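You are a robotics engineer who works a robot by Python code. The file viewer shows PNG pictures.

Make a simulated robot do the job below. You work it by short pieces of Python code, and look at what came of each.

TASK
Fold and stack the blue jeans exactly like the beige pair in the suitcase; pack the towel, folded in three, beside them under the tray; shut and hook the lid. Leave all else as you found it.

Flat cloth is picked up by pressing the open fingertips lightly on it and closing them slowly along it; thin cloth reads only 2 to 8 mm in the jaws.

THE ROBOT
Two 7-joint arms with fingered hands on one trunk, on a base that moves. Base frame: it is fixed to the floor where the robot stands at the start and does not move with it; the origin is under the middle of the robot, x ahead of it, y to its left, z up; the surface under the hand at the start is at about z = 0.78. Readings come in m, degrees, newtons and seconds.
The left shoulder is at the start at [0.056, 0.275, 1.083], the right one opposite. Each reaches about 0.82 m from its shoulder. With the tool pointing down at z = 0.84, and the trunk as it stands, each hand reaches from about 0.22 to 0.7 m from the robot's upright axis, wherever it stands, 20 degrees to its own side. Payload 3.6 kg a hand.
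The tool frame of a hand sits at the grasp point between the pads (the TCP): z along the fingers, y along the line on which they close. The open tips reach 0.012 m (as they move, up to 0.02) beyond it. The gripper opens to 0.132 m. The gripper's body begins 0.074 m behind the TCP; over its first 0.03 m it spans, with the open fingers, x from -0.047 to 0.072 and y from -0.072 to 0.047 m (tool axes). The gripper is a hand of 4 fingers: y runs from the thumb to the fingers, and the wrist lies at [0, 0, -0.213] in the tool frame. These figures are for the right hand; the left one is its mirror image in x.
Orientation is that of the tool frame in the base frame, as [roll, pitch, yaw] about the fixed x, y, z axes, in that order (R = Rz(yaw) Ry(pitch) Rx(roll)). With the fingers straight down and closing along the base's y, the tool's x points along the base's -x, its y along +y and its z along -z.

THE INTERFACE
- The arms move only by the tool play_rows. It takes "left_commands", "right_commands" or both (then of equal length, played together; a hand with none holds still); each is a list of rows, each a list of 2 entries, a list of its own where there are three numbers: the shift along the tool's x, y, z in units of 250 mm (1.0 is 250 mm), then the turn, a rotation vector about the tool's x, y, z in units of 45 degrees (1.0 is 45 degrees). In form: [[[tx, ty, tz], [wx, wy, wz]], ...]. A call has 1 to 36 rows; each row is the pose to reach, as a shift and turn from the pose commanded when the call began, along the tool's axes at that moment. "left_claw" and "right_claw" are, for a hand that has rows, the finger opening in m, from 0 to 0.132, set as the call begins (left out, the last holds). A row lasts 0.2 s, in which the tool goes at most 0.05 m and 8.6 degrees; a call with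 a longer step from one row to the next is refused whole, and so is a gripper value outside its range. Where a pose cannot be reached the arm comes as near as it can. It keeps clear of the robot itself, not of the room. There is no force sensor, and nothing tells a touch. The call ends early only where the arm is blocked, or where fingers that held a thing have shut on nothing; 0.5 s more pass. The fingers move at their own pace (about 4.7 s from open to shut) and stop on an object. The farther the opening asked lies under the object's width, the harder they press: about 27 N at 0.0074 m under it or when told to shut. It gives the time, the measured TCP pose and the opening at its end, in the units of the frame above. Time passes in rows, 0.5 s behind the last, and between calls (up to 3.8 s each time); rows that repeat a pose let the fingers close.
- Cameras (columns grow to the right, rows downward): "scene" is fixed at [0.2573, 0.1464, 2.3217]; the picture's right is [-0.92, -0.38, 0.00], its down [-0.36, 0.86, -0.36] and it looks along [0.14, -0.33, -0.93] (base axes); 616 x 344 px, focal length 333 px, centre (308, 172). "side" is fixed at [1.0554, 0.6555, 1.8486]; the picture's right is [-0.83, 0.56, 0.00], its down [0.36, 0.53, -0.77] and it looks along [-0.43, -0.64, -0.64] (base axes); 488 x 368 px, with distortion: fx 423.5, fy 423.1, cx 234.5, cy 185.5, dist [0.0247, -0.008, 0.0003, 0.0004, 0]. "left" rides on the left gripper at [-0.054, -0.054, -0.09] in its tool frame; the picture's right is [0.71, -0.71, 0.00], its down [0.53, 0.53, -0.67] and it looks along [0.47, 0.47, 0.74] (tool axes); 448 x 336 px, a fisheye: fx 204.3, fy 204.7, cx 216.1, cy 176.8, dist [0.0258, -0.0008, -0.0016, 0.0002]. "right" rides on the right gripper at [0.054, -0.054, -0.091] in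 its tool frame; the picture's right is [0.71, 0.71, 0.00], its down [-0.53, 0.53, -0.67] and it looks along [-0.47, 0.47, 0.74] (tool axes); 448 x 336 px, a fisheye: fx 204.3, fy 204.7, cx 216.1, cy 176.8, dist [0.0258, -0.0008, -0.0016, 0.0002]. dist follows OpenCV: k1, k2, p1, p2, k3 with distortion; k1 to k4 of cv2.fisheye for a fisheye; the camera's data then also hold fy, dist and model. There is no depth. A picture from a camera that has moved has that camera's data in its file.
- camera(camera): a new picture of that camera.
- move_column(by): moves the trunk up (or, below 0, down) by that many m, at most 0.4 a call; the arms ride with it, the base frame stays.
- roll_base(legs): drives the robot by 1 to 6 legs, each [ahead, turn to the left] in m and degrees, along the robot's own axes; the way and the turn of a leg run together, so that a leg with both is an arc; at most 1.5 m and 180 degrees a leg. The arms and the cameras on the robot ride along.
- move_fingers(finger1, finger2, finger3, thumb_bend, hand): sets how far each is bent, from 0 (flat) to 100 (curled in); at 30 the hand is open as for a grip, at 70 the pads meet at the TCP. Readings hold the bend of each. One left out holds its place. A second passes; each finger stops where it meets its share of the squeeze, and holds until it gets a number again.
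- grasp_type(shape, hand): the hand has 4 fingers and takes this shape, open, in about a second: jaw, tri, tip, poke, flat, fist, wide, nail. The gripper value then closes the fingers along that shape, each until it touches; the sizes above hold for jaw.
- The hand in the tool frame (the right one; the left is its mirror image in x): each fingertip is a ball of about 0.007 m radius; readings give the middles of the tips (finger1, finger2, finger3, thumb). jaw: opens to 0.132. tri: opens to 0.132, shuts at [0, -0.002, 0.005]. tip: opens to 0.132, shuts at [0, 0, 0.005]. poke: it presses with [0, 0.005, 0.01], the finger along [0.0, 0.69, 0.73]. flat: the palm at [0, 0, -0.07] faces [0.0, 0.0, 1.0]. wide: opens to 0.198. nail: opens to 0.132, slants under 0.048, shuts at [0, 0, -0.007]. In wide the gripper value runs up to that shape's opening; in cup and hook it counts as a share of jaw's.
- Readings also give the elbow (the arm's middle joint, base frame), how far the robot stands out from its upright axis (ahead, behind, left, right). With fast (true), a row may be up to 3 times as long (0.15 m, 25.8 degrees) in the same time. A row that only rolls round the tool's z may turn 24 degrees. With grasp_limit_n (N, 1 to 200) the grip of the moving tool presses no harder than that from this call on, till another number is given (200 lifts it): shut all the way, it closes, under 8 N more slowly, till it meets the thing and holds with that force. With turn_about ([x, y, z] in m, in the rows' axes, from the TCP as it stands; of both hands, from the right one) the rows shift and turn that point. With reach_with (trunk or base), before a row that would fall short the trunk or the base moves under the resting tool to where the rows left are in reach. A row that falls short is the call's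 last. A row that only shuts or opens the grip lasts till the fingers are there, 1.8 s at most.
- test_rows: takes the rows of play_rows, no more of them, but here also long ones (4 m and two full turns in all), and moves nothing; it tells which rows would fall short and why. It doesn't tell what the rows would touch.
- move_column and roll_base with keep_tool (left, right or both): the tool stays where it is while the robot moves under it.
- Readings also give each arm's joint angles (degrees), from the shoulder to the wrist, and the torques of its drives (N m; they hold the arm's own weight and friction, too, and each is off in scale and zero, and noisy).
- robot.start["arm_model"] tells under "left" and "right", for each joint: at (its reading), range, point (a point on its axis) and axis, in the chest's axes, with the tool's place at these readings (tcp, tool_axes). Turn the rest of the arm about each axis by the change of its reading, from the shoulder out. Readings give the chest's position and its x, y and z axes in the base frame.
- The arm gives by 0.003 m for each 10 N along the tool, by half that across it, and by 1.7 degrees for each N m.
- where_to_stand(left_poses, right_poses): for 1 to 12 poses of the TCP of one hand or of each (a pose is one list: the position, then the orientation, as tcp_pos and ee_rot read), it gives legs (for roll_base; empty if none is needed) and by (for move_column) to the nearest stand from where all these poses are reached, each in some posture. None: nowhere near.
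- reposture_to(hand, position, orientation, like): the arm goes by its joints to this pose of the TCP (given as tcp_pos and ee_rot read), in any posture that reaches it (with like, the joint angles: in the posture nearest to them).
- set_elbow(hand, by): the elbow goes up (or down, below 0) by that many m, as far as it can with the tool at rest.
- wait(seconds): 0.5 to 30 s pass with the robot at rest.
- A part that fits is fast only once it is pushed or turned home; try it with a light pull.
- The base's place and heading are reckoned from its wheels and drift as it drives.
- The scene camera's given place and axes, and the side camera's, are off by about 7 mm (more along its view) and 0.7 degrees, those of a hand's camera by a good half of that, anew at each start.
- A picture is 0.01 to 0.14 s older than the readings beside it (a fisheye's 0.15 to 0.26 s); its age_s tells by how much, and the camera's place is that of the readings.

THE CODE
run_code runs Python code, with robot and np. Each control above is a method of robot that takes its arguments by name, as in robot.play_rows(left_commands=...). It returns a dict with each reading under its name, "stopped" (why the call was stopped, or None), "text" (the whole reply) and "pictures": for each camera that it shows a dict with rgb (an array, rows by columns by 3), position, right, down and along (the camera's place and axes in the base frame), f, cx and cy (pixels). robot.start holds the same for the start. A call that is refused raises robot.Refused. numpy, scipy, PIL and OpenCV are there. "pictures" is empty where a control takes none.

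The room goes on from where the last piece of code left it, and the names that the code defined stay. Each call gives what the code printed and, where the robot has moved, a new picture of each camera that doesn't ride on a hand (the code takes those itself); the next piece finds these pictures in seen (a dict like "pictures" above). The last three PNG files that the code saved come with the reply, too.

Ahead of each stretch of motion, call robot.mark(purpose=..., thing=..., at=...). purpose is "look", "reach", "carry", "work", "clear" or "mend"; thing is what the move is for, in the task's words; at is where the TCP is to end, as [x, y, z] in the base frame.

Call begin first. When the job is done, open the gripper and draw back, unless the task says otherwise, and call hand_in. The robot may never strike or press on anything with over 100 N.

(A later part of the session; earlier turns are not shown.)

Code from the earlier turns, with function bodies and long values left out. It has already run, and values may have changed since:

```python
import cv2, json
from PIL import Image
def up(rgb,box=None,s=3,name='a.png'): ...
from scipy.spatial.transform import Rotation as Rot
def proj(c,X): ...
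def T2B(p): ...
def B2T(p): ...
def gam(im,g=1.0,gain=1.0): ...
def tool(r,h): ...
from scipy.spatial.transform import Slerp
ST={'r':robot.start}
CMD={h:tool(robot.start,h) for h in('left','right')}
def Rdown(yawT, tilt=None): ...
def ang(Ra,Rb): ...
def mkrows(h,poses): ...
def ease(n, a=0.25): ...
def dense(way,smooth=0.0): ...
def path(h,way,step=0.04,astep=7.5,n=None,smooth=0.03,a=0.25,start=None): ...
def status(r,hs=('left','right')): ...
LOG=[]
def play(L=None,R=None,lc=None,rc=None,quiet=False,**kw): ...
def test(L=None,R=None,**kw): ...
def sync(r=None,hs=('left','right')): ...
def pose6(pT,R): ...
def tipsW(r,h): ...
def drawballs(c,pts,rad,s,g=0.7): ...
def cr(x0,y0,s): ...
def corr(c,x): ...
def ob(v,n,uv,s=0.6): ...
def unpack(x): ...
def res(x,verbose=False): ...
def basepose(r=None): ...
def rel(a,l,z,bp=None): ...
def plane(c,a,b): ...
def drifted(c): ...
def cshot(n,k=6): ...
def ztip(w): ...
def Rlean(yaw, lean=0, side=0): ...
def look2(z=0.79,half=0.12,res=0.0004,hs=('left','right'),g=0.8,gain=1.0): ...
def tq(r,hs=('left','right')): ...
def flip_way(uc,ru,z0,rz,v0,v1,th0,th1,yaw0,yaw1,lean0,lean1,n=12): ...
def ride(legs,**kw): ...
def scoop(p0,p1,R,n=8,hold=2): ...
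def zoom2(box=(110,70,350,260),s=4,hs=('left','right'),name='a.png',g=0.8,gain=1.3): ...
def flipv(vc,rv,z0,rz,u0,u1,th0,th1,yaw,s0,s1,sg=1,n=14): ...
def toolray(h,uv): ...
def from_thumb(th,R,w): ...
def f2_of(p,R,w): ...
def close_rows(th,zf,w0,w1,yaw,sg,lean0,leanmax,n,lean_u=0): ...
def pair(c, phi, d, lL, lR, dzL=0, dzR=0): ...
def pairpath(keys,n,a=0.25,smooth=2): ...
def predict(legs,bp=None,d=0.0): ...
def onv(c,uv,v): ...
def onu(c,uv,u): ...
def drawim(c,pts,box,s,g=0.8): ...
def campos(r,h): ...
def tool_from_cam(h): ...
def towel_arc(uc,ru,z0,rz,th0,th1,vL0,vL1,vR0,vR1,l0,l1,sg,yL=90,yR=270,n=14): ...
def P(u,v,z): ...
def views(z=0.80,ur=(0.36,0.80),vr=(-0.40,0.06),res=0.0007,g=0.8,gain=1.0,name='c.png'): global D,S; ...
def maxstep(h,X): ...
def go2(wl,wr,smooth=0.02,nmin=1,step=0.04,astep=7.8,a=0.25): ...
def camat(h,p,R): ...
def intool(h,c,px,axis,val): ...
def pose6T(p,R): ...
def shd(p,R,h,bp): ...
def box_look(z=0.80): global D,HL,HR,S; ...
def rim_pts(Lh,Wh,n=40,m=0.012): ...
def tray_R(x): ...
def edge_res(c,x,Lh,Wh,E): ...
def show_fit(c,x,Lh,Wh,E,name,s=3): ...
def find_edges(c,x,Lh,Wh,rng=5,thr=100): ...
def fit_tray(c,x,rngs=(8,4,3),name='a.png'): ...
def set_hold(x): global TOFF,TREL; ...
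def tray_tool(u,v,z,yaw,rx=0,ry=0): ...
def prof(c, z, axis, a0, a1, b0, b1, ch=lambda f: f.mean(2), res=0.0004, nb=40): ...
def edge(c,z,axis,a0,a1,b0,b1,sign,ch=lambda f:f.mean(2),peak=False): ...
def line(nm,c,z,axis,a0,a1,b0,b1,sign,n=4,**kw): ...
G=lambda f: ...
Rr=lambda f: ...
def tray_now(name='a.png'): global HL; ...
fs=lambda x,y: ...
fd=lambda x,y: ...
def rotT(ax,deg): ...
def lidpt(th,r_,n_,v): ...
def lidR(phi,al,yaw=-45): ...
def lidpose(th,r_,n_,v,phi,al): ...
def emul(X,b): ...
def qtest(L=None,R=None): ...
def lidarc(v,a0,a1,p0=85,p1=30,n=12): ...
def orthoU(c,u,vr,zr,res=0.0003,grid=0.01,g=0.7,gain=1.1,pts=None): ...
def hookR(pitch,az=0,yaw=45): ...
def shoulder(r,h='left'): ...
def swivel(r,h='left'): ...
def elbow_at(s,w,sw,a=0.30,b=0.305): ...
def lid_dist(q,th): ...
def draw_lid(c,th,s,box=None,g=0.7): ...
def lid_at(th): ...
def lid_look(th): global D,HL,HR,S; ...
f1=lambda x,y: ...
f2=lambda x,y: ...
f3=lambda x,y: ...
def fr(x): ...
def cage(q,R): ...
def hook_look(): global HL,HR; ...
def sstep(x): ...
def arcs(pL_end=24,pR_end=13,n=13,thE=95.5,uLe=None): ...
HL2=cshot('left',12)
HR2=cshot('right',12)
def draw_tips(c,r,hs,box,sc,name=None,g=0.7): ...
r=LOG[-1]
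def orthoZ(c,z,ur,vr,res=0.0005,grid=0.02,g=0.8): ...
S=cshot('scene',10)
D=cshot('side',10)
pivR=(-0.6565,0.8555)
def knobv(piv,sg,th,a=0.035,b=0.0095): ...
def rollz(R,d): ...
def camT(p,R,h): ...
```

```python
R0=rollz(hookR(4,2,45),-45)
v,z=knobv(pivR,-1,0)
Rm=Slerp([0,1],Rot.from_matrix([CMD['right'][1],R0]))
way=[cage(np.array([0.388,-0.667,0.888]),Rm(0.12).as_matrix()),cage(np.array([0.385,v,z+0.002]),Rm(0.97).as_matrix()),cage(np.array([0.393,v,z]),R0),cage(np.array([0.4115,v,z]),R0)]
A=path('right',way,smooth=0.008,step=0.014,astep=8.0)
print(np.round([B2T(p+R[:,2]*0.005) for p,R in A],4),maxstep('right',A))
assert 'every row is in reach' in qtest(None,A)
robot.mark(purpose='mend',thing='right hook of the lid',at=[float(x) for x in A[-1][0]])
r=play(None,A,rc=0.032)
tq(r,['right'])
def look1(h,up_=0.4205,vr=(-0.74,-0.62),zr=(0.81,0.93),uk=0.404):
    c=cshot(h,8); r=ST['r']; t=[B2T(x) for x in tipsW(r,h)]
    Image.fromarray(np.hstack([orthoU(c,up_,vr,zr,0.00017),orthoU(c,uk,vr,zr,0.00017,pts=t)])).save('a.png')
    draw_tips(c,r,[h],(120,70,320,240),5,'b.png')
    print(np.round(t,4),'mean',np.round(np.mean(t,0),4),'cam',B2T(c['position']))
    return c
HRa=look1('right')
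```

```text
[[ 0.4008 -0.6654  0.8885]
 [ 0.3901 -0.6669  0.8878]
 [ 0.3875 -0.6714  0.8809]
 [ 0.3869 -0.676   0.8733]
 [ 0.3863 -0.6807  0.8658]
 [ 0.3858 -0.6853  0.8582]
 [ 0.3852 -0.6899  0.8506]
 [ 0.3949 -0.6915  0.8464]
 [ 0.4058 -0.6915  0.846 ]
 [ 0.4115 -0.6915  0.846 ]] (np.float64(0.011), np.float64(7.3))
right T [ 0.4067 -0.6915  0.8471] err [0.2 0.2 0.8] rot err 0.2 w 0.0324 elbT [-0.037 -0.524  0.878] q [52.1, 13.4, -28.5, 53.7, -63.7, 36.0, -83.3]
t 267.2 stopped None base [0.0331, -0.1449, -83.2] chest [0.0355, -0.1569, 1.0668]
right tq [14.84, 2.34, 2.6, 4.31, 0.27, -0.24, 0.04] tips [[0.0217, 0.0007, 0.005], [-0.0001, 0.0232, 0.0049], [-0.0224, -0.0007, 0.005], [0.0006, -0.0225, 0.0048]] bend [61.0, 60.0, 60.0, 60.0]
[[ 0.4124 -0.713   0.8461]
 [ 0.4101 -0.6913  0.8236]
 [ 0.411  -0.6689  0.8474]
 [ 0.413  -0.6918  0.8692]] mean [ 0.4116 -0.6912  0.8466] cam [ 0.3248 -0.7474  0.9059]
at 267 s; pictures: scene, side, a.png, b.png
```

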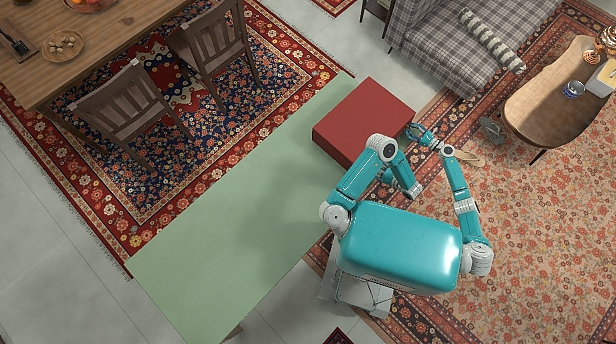

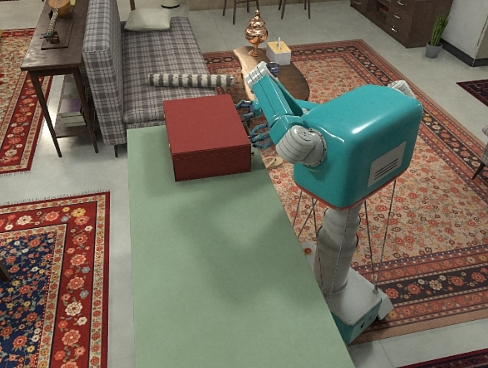

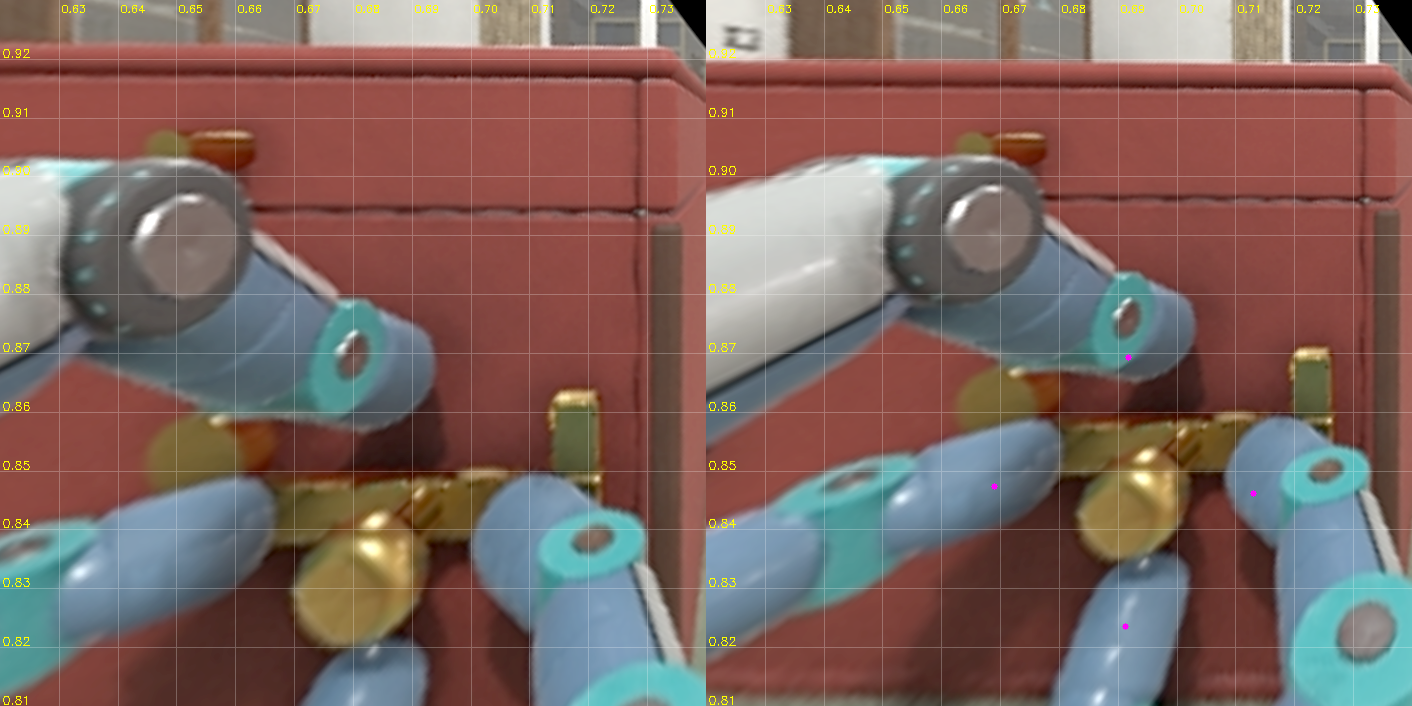

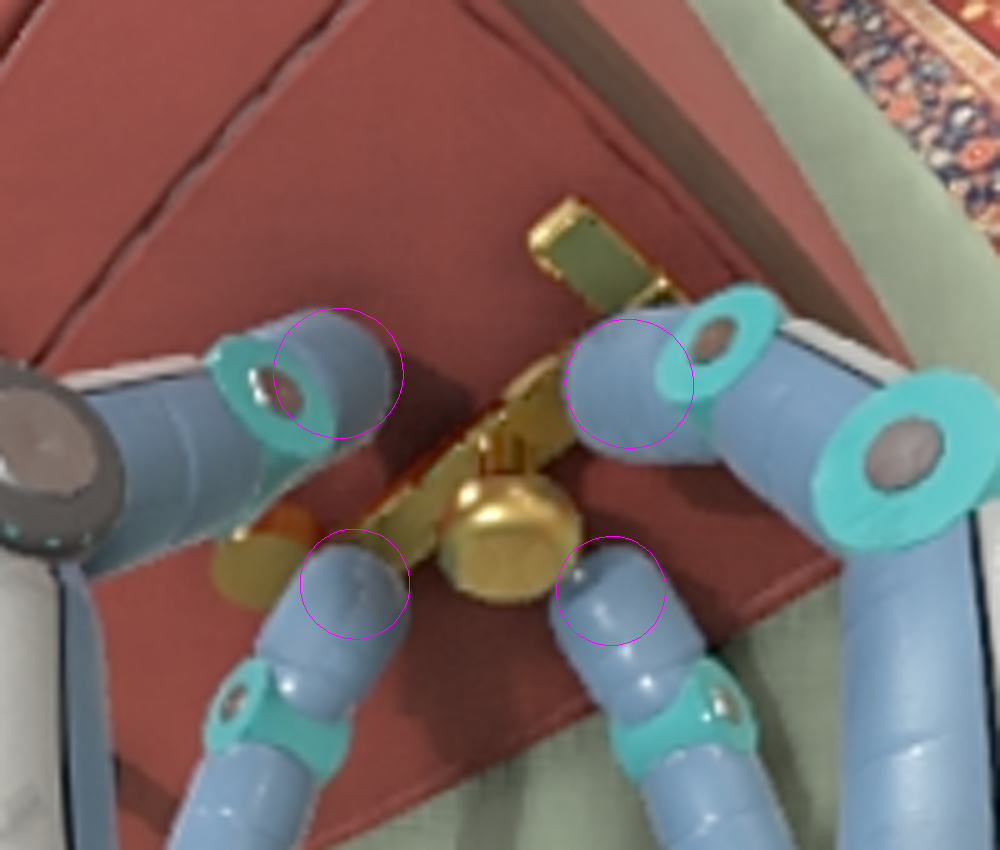

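```python
pivR=(-0.657,0.853)
v,z=knobv(pivR,-1,2)
q0=np.array([0.4115,-0.6915,0.846]); q1=np.array([0.4115,v,z-0.0005]); print(q1)
A=[cage(q0+(q1-q0)*f,R0) for f in (0.6,1,1,1,1)]
r=play(None,A,rc=0.0,grasp_limit_n=14)
tq(r,['right'])
HRb=look1('right')
```

```text
[ 0.4115 -0.6923  0.8442]
right T [ 0.4076 -0.692   0.8451] err [1.1 0.5 0.5] rot err 0.2 w 0.0072 elbT [-0.035 -0.523  0.878] q [52.2, 13.0, -28.2, 52.9, -63.5, 36.2, -84.0]
t 268.6 stopped None base [0.0331, -0.1449, -83.2] chest [0.0358, -0.1572, 1.0668]
right tq [14.68, 2.33, 2.84, 3.65, 0.37, 0.19, -0.06] tips [[0.0125, -0.0002, 0.0044], [0.0001, 0.0106, 0.0046], [-0.0084, -0.0003, 0.0045], [0.0007, -0.0097, 0.0045]] bend [67.0, 68.0, 69.0, 68.0]
[[ 0.4124 -0.7043  0.845 ]
 [ 0.4115 -0.6919  0.8342]
 [ 0.4118 -0.6834  0.8451]
 [ 0.4127 -0.6925  0.8545]] mean [ 0.4121 -0.6931  0.8447] cam [ 0.3257 -0.7479  0.9038]
at 269 s; pictures: scene, side, a.png, b.png
```

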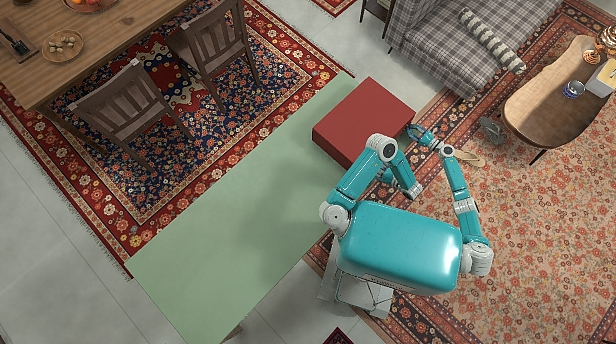

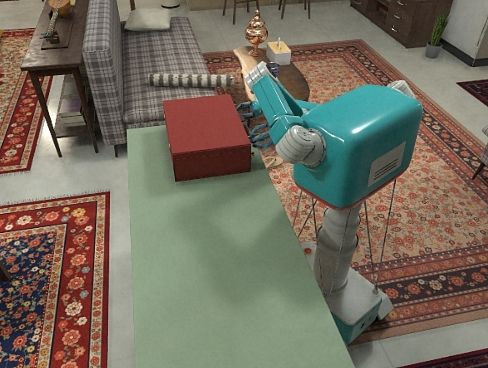

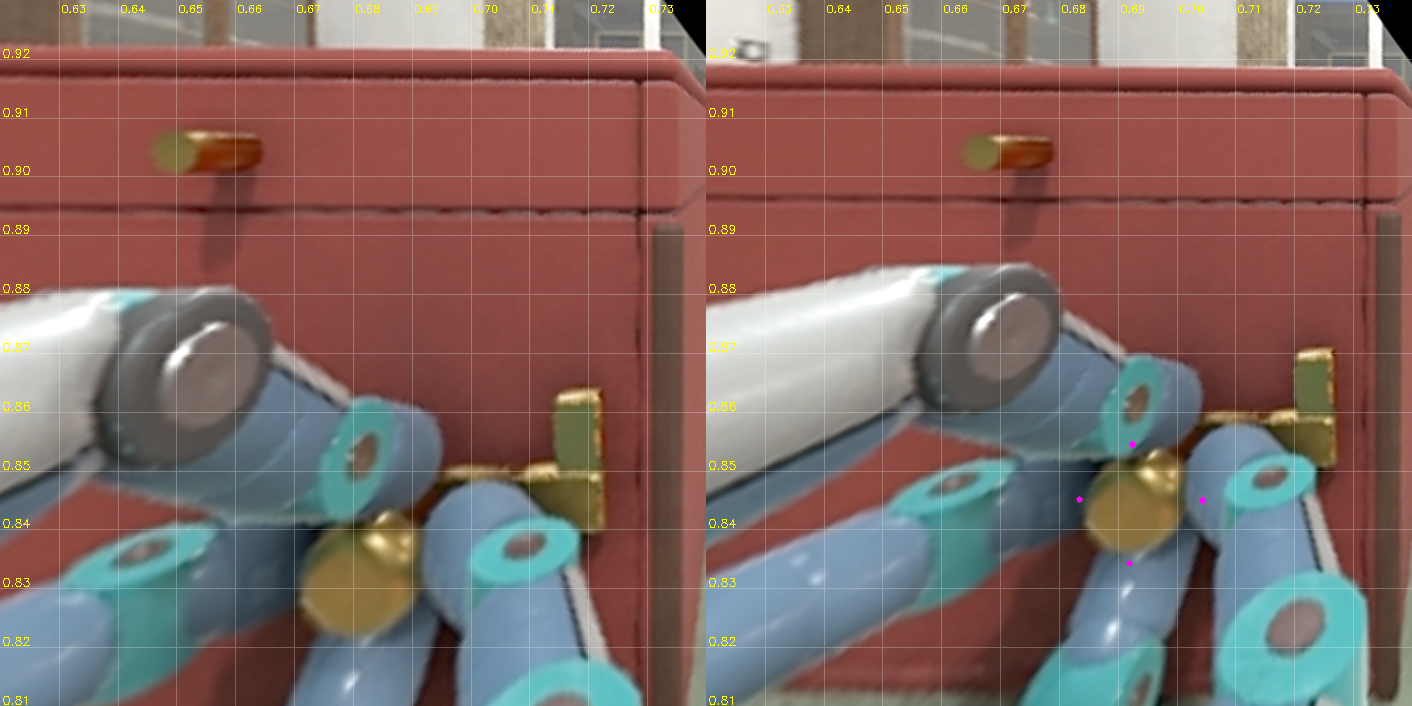

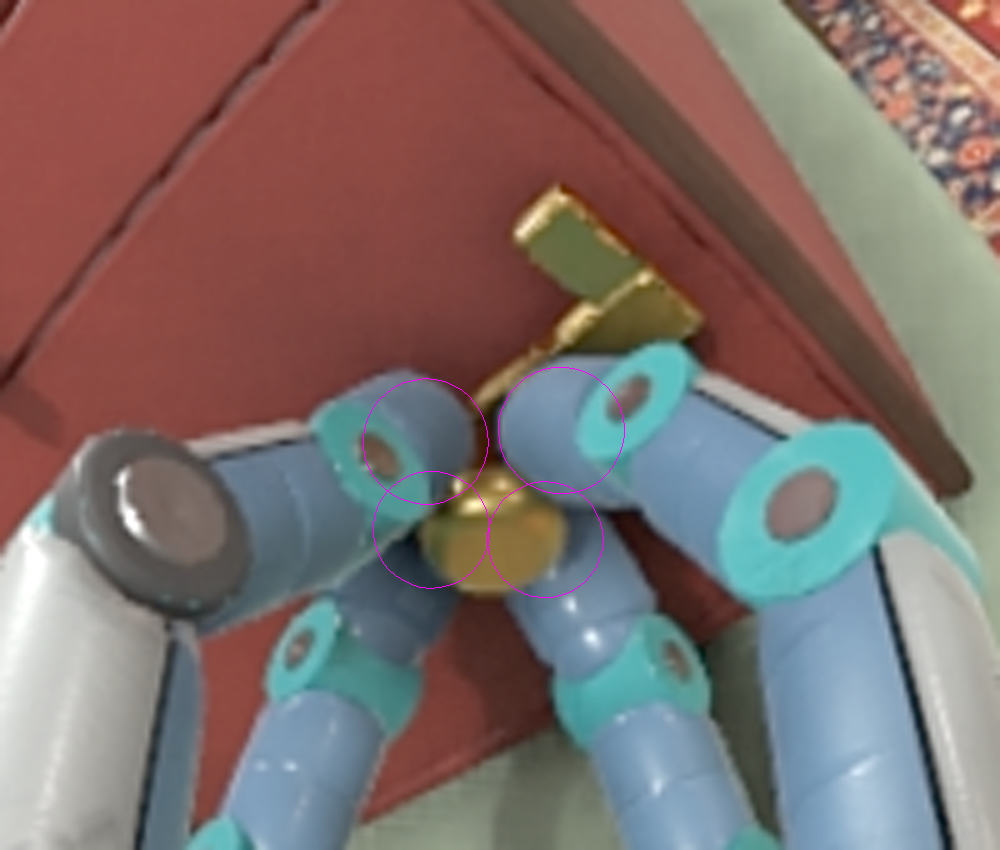

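```python
pivR=np.array([-0.657,0.8545])
def swing(piv,q,R,sg,TH,n,du=0.0,roll=1.0):
    # sg=-1: hook points to -v ; +1: to +v ; q: tips' mean (T)
    out=[]; a=sg*(q[1]-piv[0]); b=q[2]-piv[1]
    for f in ease(n,0.2):
        t=np.radians(TH*f); aa=a*np.cos(t)-b*np.sin(t); bb=a*np.sin(t)+b*np.cos(t)
        out.append(cage(np.array([q[0]+du*f,piv[0]+sg*aa,piv[1]+bb]),rollz(R,sg*TH*f*roll)))
    return out
Sx=swing(pivR,q1,R0,-1,89.5,14)
print(maxstep('right',Sx),B2T(Sx[-1][0]+Sx[-1][1][:,2]*0.005))
assert 'every row is in reach' in qtest(None,Sx)
robot.mark(purpose='work',thing='right hook of the lid',at=[float(x) for x in Sx[-1][0]])
r=play(None,Sx)
tq(r,['right'])
HRc=look1('right',vr=(-0.72,-0.60),zr=(0.82,0.94))
```

```text
(np.float64(0.005), np.float64(7.2)) [ 0.4115 -0.6676  0.8897]
right T [ 0.409  -0.6677  0.888 ] err [ 2.4  0.1 -2.1] rot err 0.3 w 0.0074 elbT [-0.051 -0.523  0.87 ] q [49.9, 15.0, -27.9, 67.8, -80.6, 33.1, -152.7]
t 271.9 stopped None base [0.0331, -0.1449, -83.2] chest [0.0361, -0.1576, 1.0667]
right tq [15.45, 2.54, 4.39, 5.02, 0.7, -0.14, -0.02] tips [[0.0099, -0.0001, 0.0043], [0.0001, 0.0087, 0.0043], [-0.0084, -0.0003, 0.0045], [-0.0006, -0.0089, 0.0054]] bend [69.0, 69.0, 70.0, 68.0]
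[[ 0.414  -0.6675  0.8976]
 [ 0.4135 -0.6762  0.8877]
 [ 0.4128 -0.6672  0.8793]
 [ 0.414  -0.6586  0.8871]] mean [ 0.4136 -0.6674  0.8879] cam [ 0.324  -0.6165  0.9478]
at 272 s; pictures: scene, side, a.png, b.png
```

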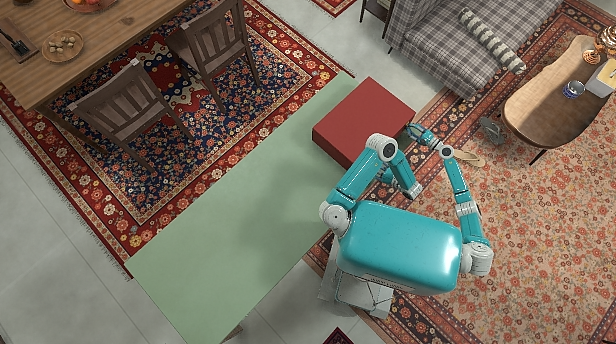

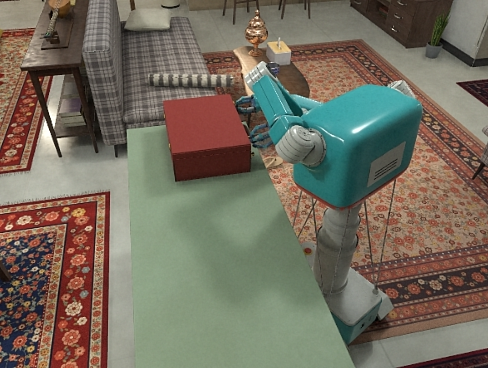

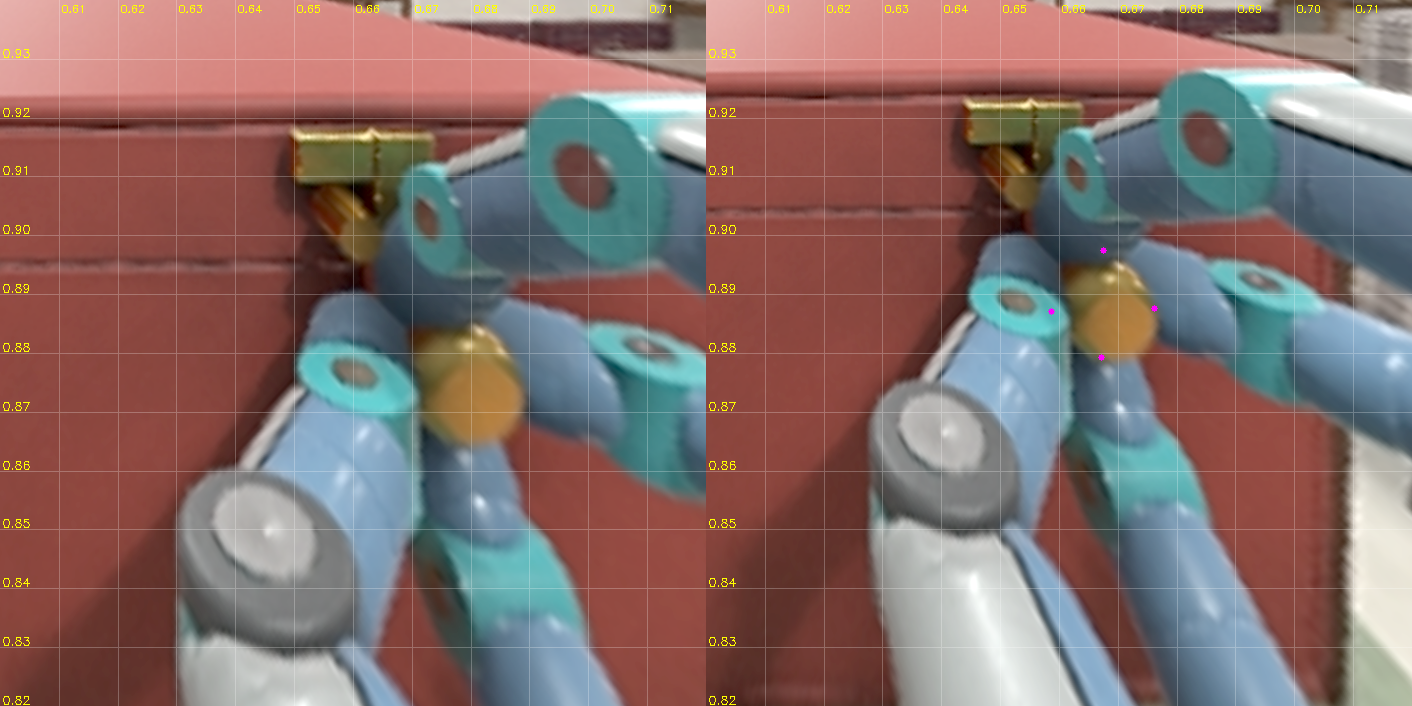

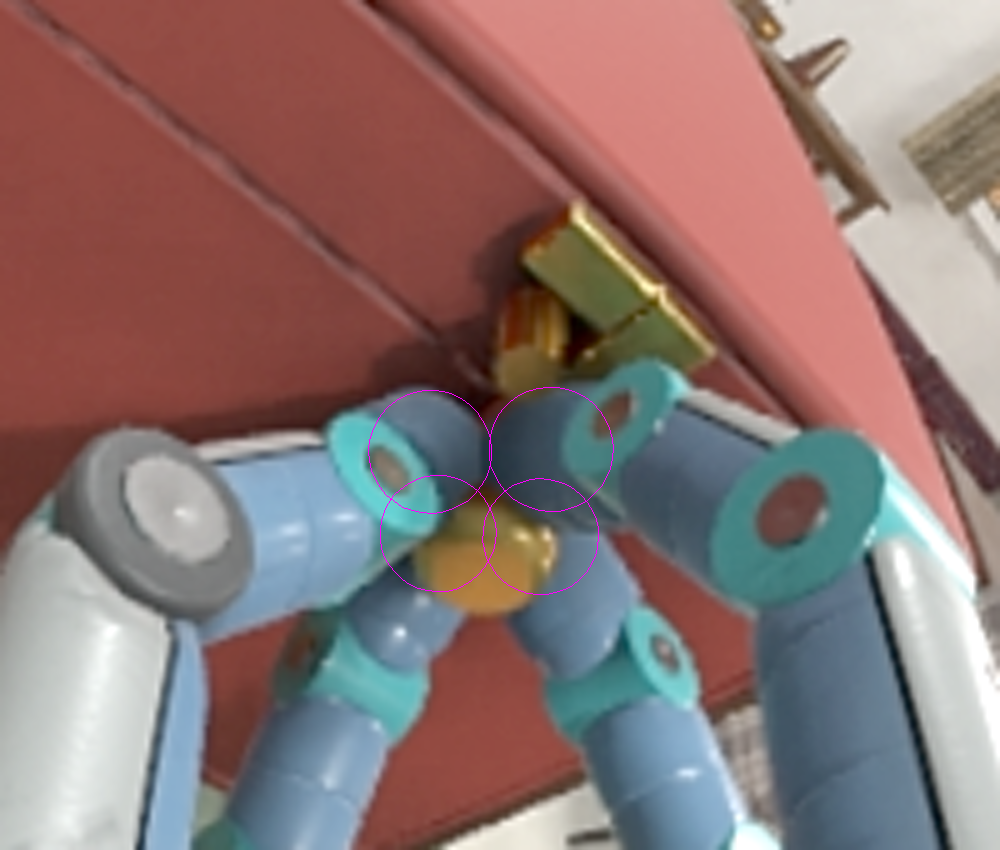

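```python
pL,RL=CMD['left']; pR,RR=CMD['right']
qR=B2T(pR+RR[:,2]*0.005)
def leftway(end,pit,az,mid=(0.50,-0.26,1.0)):
    return [cage(np.array([0.384,-0.375,0.893]),hookR(24,0,-45)),cage(np.array([0.388,-0.345,0.965]),hookR(38,-3,-45)),cage(np.array(mid),hookR((38+pit)/2+3,az/2,-45)),cage(np.array(end),hookR(pit,az,-45))]
for end,pit,az in (((0.58,-0.24,1.0),55,-25),((0.56,-0.26,1.0),50,-15),((0.60,-0.22,1.0),60,-30)):
    Lc=path('left',leftway(end,pit,az),smooth=0.025)
    n=len(Lc)
    Rc=[(pR,RR)]*4+path('right',[cage(qR+[-0.04,0,0],RR)],n=max(4,min(6,n-4)))
    Rc=Rc+[Rc[-1]]*(n-len(Rc))
    Rt=path('right',[cage(np.array([0.362,-0.62,0.885]),RR),cage(np.array([0.362,-0.41,0.855]),RR),cage(np.array([0.368,-0.352,0.846]),RR),cage(np.array([0.385,-0.352,0.845]),RR)],start=Rc[-1],smooth=0.015)
    Rs=[cage(np.array([0.4115,-0.352,0.845]),RR)]+swing((-0.388,0.8545),np.array([0.4115,-0.352,0.845]),RR,1,90,6)
    X=Rc+Rt+Rs
    print(end,n,len(Rt),len(X),maxstep('left',Lc),qtest(Lc+[Lc[-1]]*(len(X)-n),X))
```

```text
(0.58, -0.24, 1.0) 10 10 27 (np.float64(0.038), np.float64(6.9)) left hand would fall short: row 6, 7, 8, 9, 10, 11, 12, 13, 14, 15, 16, 17, 18, 19, 20, 21, 22, 23, 24, 25, 26, 27 (row 6: joint 1, 4 at its end (1 is at the shoulder); short by 0.006 m and 1.0 degrees; another posture of the arm reaches the last pose; with reach_with the robot looks for a place from which the rows are in reach)
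(0.56, -0.26, 1.0) 9 10 26 (np.float64(0.038), np.float64(7.1)) left hand would fall short: row 7, 8, 9, 10, 11, 12, 13, 14, 15, 16, 17, 18, 19, 20, 21, 22, 23, 24, 25, 26 (row 7: joint 1, 4 at its end (1 is at the shoulder); short by 0.039 m and 3.0 degrees; another posture of the arm reaches the last pose; with reach_with the robot looks for a place from which the rows are in reach)
(0.6, -0.22, 1.0) 11 10 28 (np.float64(0.037), np.float64(6.7)) left hand would fall short: row 6, 7, 8, 9, 10, 11, 12, 13, 14, 15, 16, 17, 18, 19, 20, 21, 22, 23, 24, 25, 26, 27, 28 (row 6: joint 4 at its end (1 is at the shoulder); short by 0.009 m and 1.0 degrees; another posture of the arm reaches the last pose; with reach_with the robot looks for a place from which the rows are in reach)
at 272 s; pictures: scene, side
```

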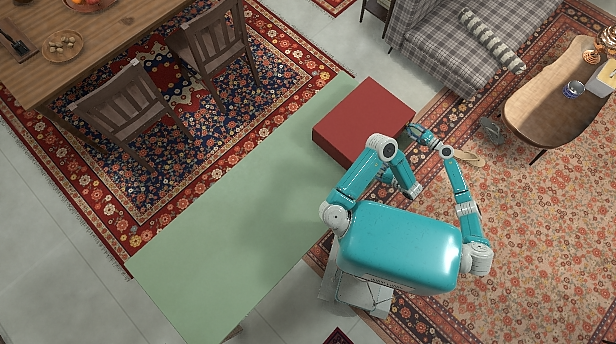

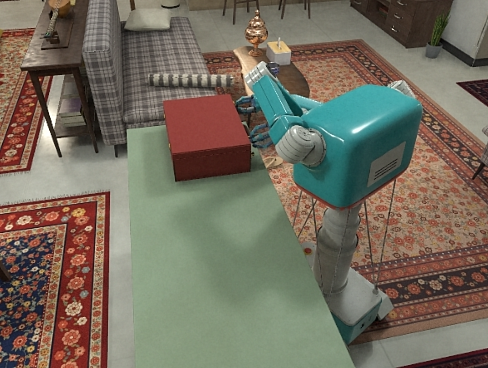

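```python
def leftway(end,pit,az):
    end=np.array(end); m=np.array([0.39,-0.41,0.975])
    return [cage(np.array([0.384,-0.385,0.895]),hookR(23,0,-45)),cage(m,hookR(30,-2,-45)),cage((m+end)/2+[0,-0.01,0.02],hookR((30+pit)/2,az/2,-45)),cage(end,hookR(pit,az,-45))]
for end,pit,az in (((0.56,-0.46,1.03),40,-15),((0.62,-0.45,1.03),45,-25),((0.66,-0.45,1.03),45,-30),((0.60,-0.48,1.02),50,-20)):
    Lc=path('left',leftway(end,pit,az),smooth=0.025)
    n=len(Lc)
    Rc=[(pR,RR)]*4+path('right',[cage(qR+[-0.04,0,0],RR)],n=max(4,min(6,n-4)))
    Rc=Rc+[Rc[-1]]*(n-len(Rc))
    Rt=path('right',[cage(np.array([0.362,-0.62,0.885]),RR),cage(np.array([0.362,-0.41,0.855]),RR),cage(np.array([0.368,-0.352,0.846]),RR),cage(np.array([0.385,-0.352,0.845]),RR)],start=Rc[-1],smooth=0.015)
    Rs=[cage(np.array([0.4115,-0.352,0.845]),RR)]+swing((-0.388,0.8545),np.array([0.4115,-0.352,0.845]),RR,1,90,6)
    X=Rc+Rt+Rs
    print(end,n,len(Rt),len(X),maxstep('left',Lc),qtest(Lc+[Lc[-1]]*(len(X)-n),X))
```

```text
(0.56, -0.46, 1.03) 9 10 26 (np.float64(0.037), np.float64(3.8)) every row is in reach
(0.62, -0.45, 1.03) 10 10 27 (np.float64(0.04), np.float64(5.0)) every row is in reach
(0.66, -0.45, 1.03) 12 10 29 (np.float64(0.037), np.float64(4.5)) every row is in reach
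(0.6, -0.48, 1.02) 10 10 27 (np.float64(0.038), np.float64(5.0)) every row is in reach
at 272 s; pictures: scene, side
```

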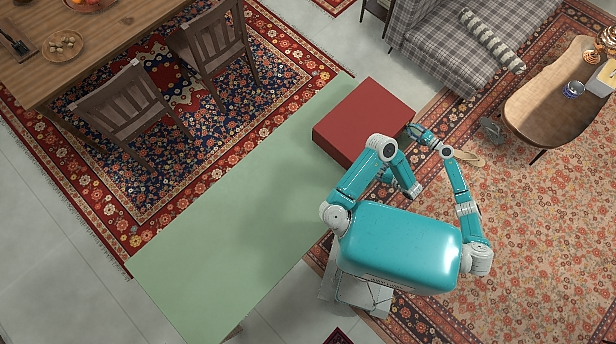

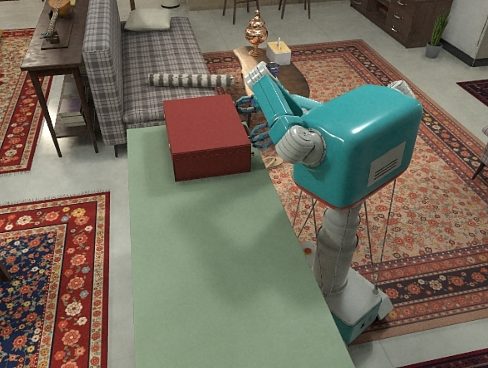

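```python
Lc=path('left',leftway((0.56,-0.46,1.04),40,-15),smooth=0.025)
n=len(Lc)
Rc=[(pR,RR)]*4+path('right',[cage(qR+[-0.04,0,0],RR)],n=n-4)
print(n,np.round([B2T(p) for p,_ in Lc],3))
assert 'every row is in reach' in qtest(Lc,Rc)
robot.mark(purpose='clear',thing='right hook of the lid',at=[float(x) for x in Rc[-1][0]])
r=play(Lc,Rc,rc=0.032)
HRd=look1('right',vr=(-0.72,-0.60),zr=(0.82,0.94))
up(gam(HRd['rgb'],0.7,1.1),None,2.5,'c.png')
```

```text
9 [[ 0.385 -0.385  0.896]
 [ 0.382 -0.395  0.929]
 [ 0.386 -0.406  0.964]
 [ 0.408 -0.419  0.991]
 [ 0.438 -0.431  1.01 ]
 [ 0.469 -0.443  1.027]
 [ 0.505 -0.45   1.036]
 [ 0.539 -0.456  1.041]
 [ 0.556 -0.459  1.043]]
left T [ 0.5567 -0.4584  1.0432] err [ 0.4  0.7 -0. ] rot err 0.2 w 0.0197 elbT [ 0.53  -0.188  1.298] q [134.1, 50.2, -117.7, 109.8, -97.8, 85.7, -10.8]
right T [ 0.3667 -0.6673  0.8898] err [ 0.2  0.4 -0.3] rot err 0.2 w 0.0327 elbT [-0.089 -0.523  0.858] q [44.7, 19.9, -26.4, 76.4, -82.0, 35.2, -149.3]
t 274.2 stopped None base [0.0331, -0.1449, -83.2] chest [0.0354, -0.1566, 1.068]
[[ 0.3731 -0.6677  0.9122]
 [ 0.3725 -0.691   0.8895]
 [ 0.3711 -0.6673  0.8661]
 [ 0.3704 -0.6445  0.8893]] mean [ 0.3718 -0.6676  0.8893] cam [ 0.2813 -0.617   0.9494]
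at 274 s; pictures: scene, side, a.png, b.png, c.png
```

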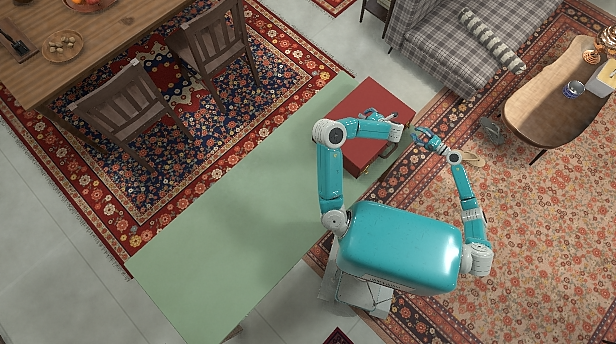

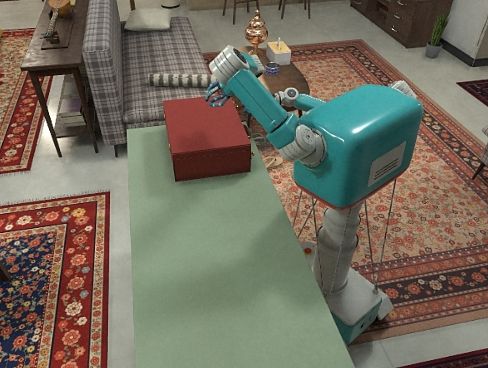

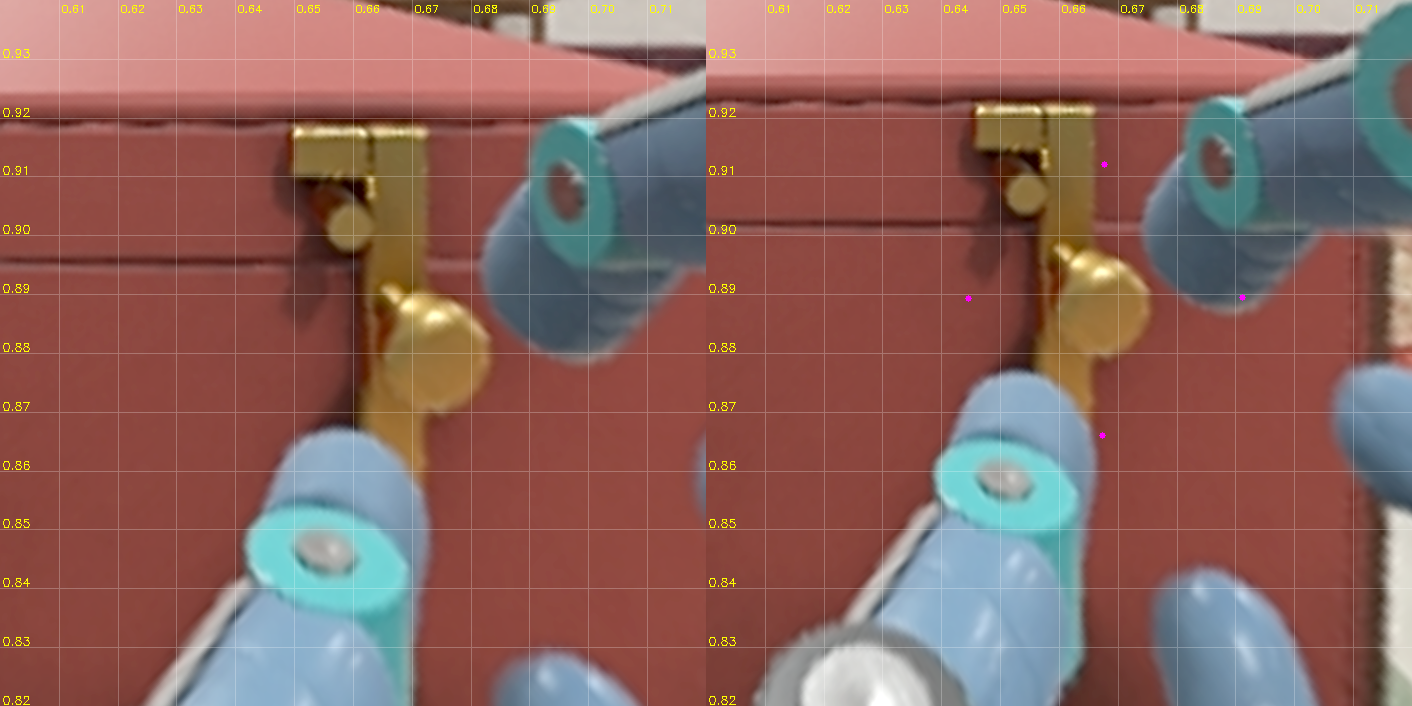

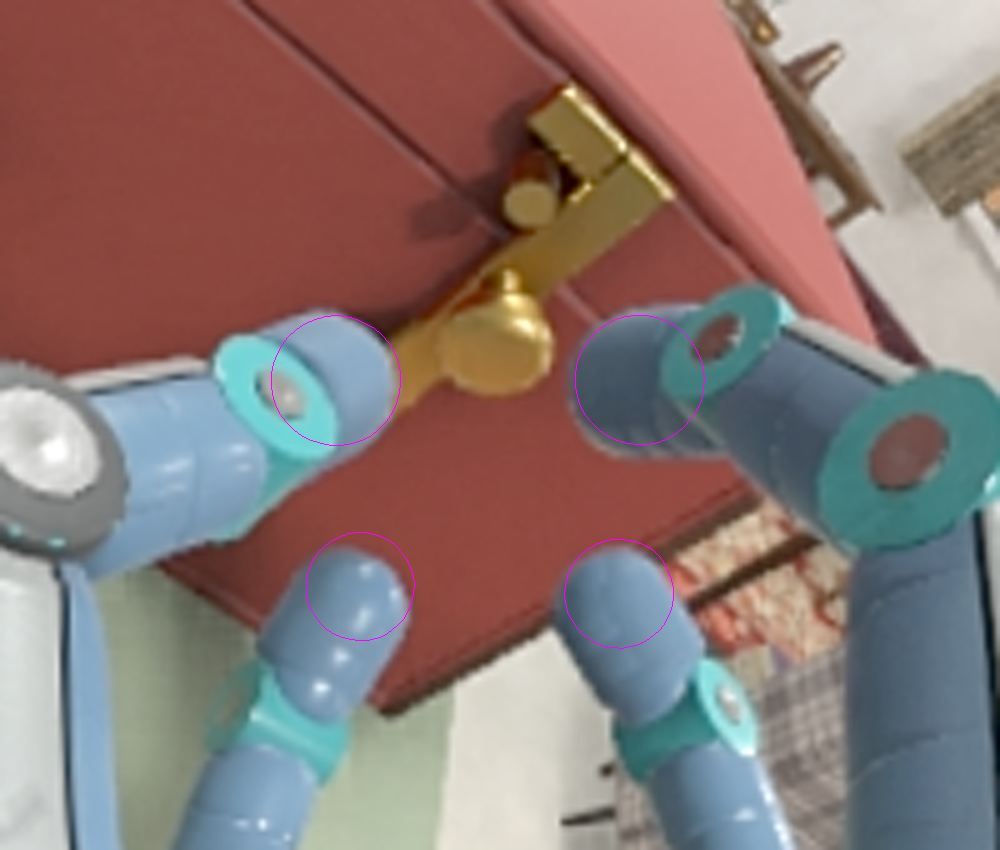

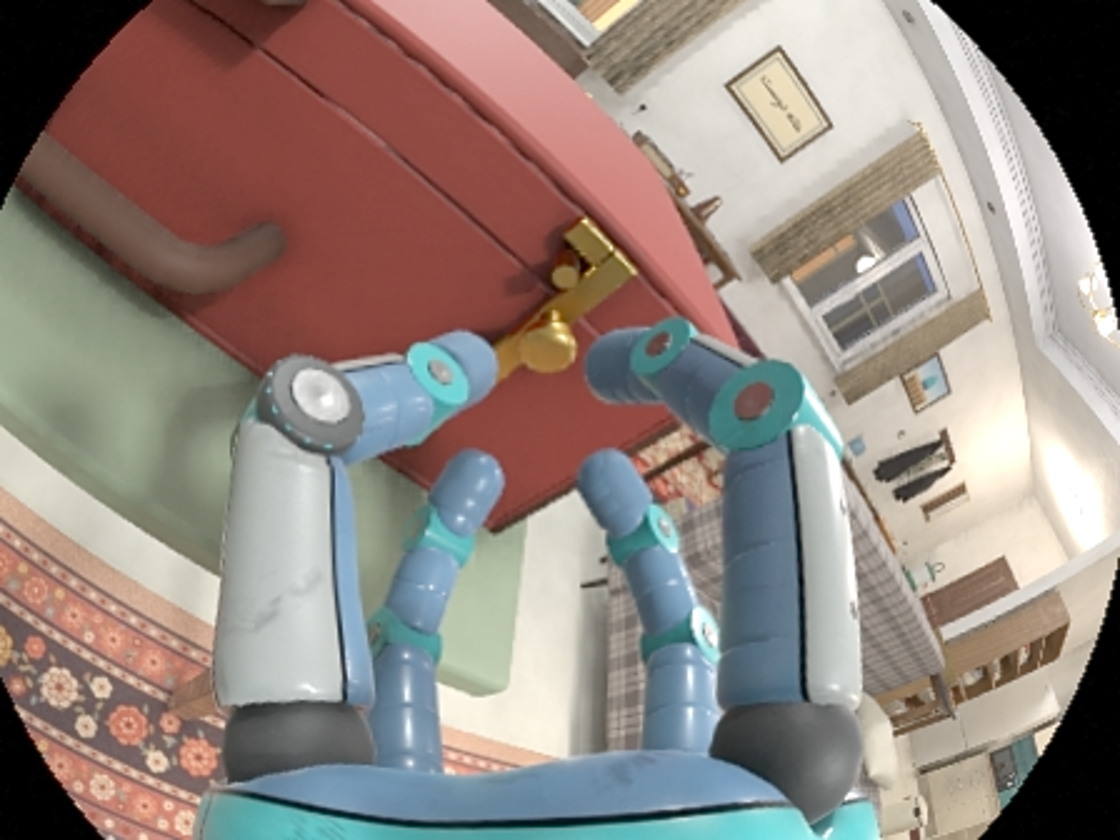

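```python
Rt=path('right',[cage(np.array([0.356,-0.61,0.885]),RR),cage(np.array([0.356,-0.41,0.858]),RR),cage(np.array([0.366,-0.355,0.848]),RR),cage(np.array([0.385,-0.352,0.846]),RR)],smooth=0.015)
print(np.round([B2T(p+R[:,2]*0.005) for p,R in Rt],3))
assert 'every row is in reach' in qtest(None,Rt)
robot.mark(purpose='reach',thing='left hook of the lid',at=[float(x) for x in cage(np.array([0.4105,-0.352,0.845]),RR)[0]])
r=play(None,Rt)
HRe=look1('right',up_=0.4195,vr=(-0.42,-0.30),zr=(0.81,0.93),uk=0.403)
up(gam(HRe['rgb'],0.7,1.1),None,2.5,'c.png')
```

```text
[[ 0.367 -0.651  0.888]
 [ 0.359 -0.619  0.886]
 [ 0.356 -0.581  0.881]
 [ 0.356 -0.542  0.876]
 [ 0.356 -0.504  0.871]
 [ 0.356 -0.465  0.865]
 [ 0.356 -0.427  0.86 ]
 [ 0.36  -0.389  0.854]
 [ 0.369 -0.358  0.848]
 [ 0.385 -0.352  0.846]]
right T [ 0.3805 -0.3523  0.8457] err [ 0.5 -0.1 -0.6] rot err 0.1 w 0.0327 elbT [-0.098 -0.313  0.754] q [9.6, -1.2, -47.9, 112.4, -155.2, 32.6, -108.6]
t 277.1 stopped None base [0.0331, -0.1449, -83.2] chest [0.0358, -0.1565, 1.067]
[[ 0.3869 -0.3527  0.8681]
 [ 0.3862 -0.376   0.8454]
 [ 0.3849 -0.3521  0.822 ]
 [ 0.3843 -0.3294  0.8453]] mean [ 0.3856 -0.3526  0.8452] cam [ 0.2951 -0.3018  0.9055]
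at 277 s; pictures: scene, side, a.png, b.png, c.png
```

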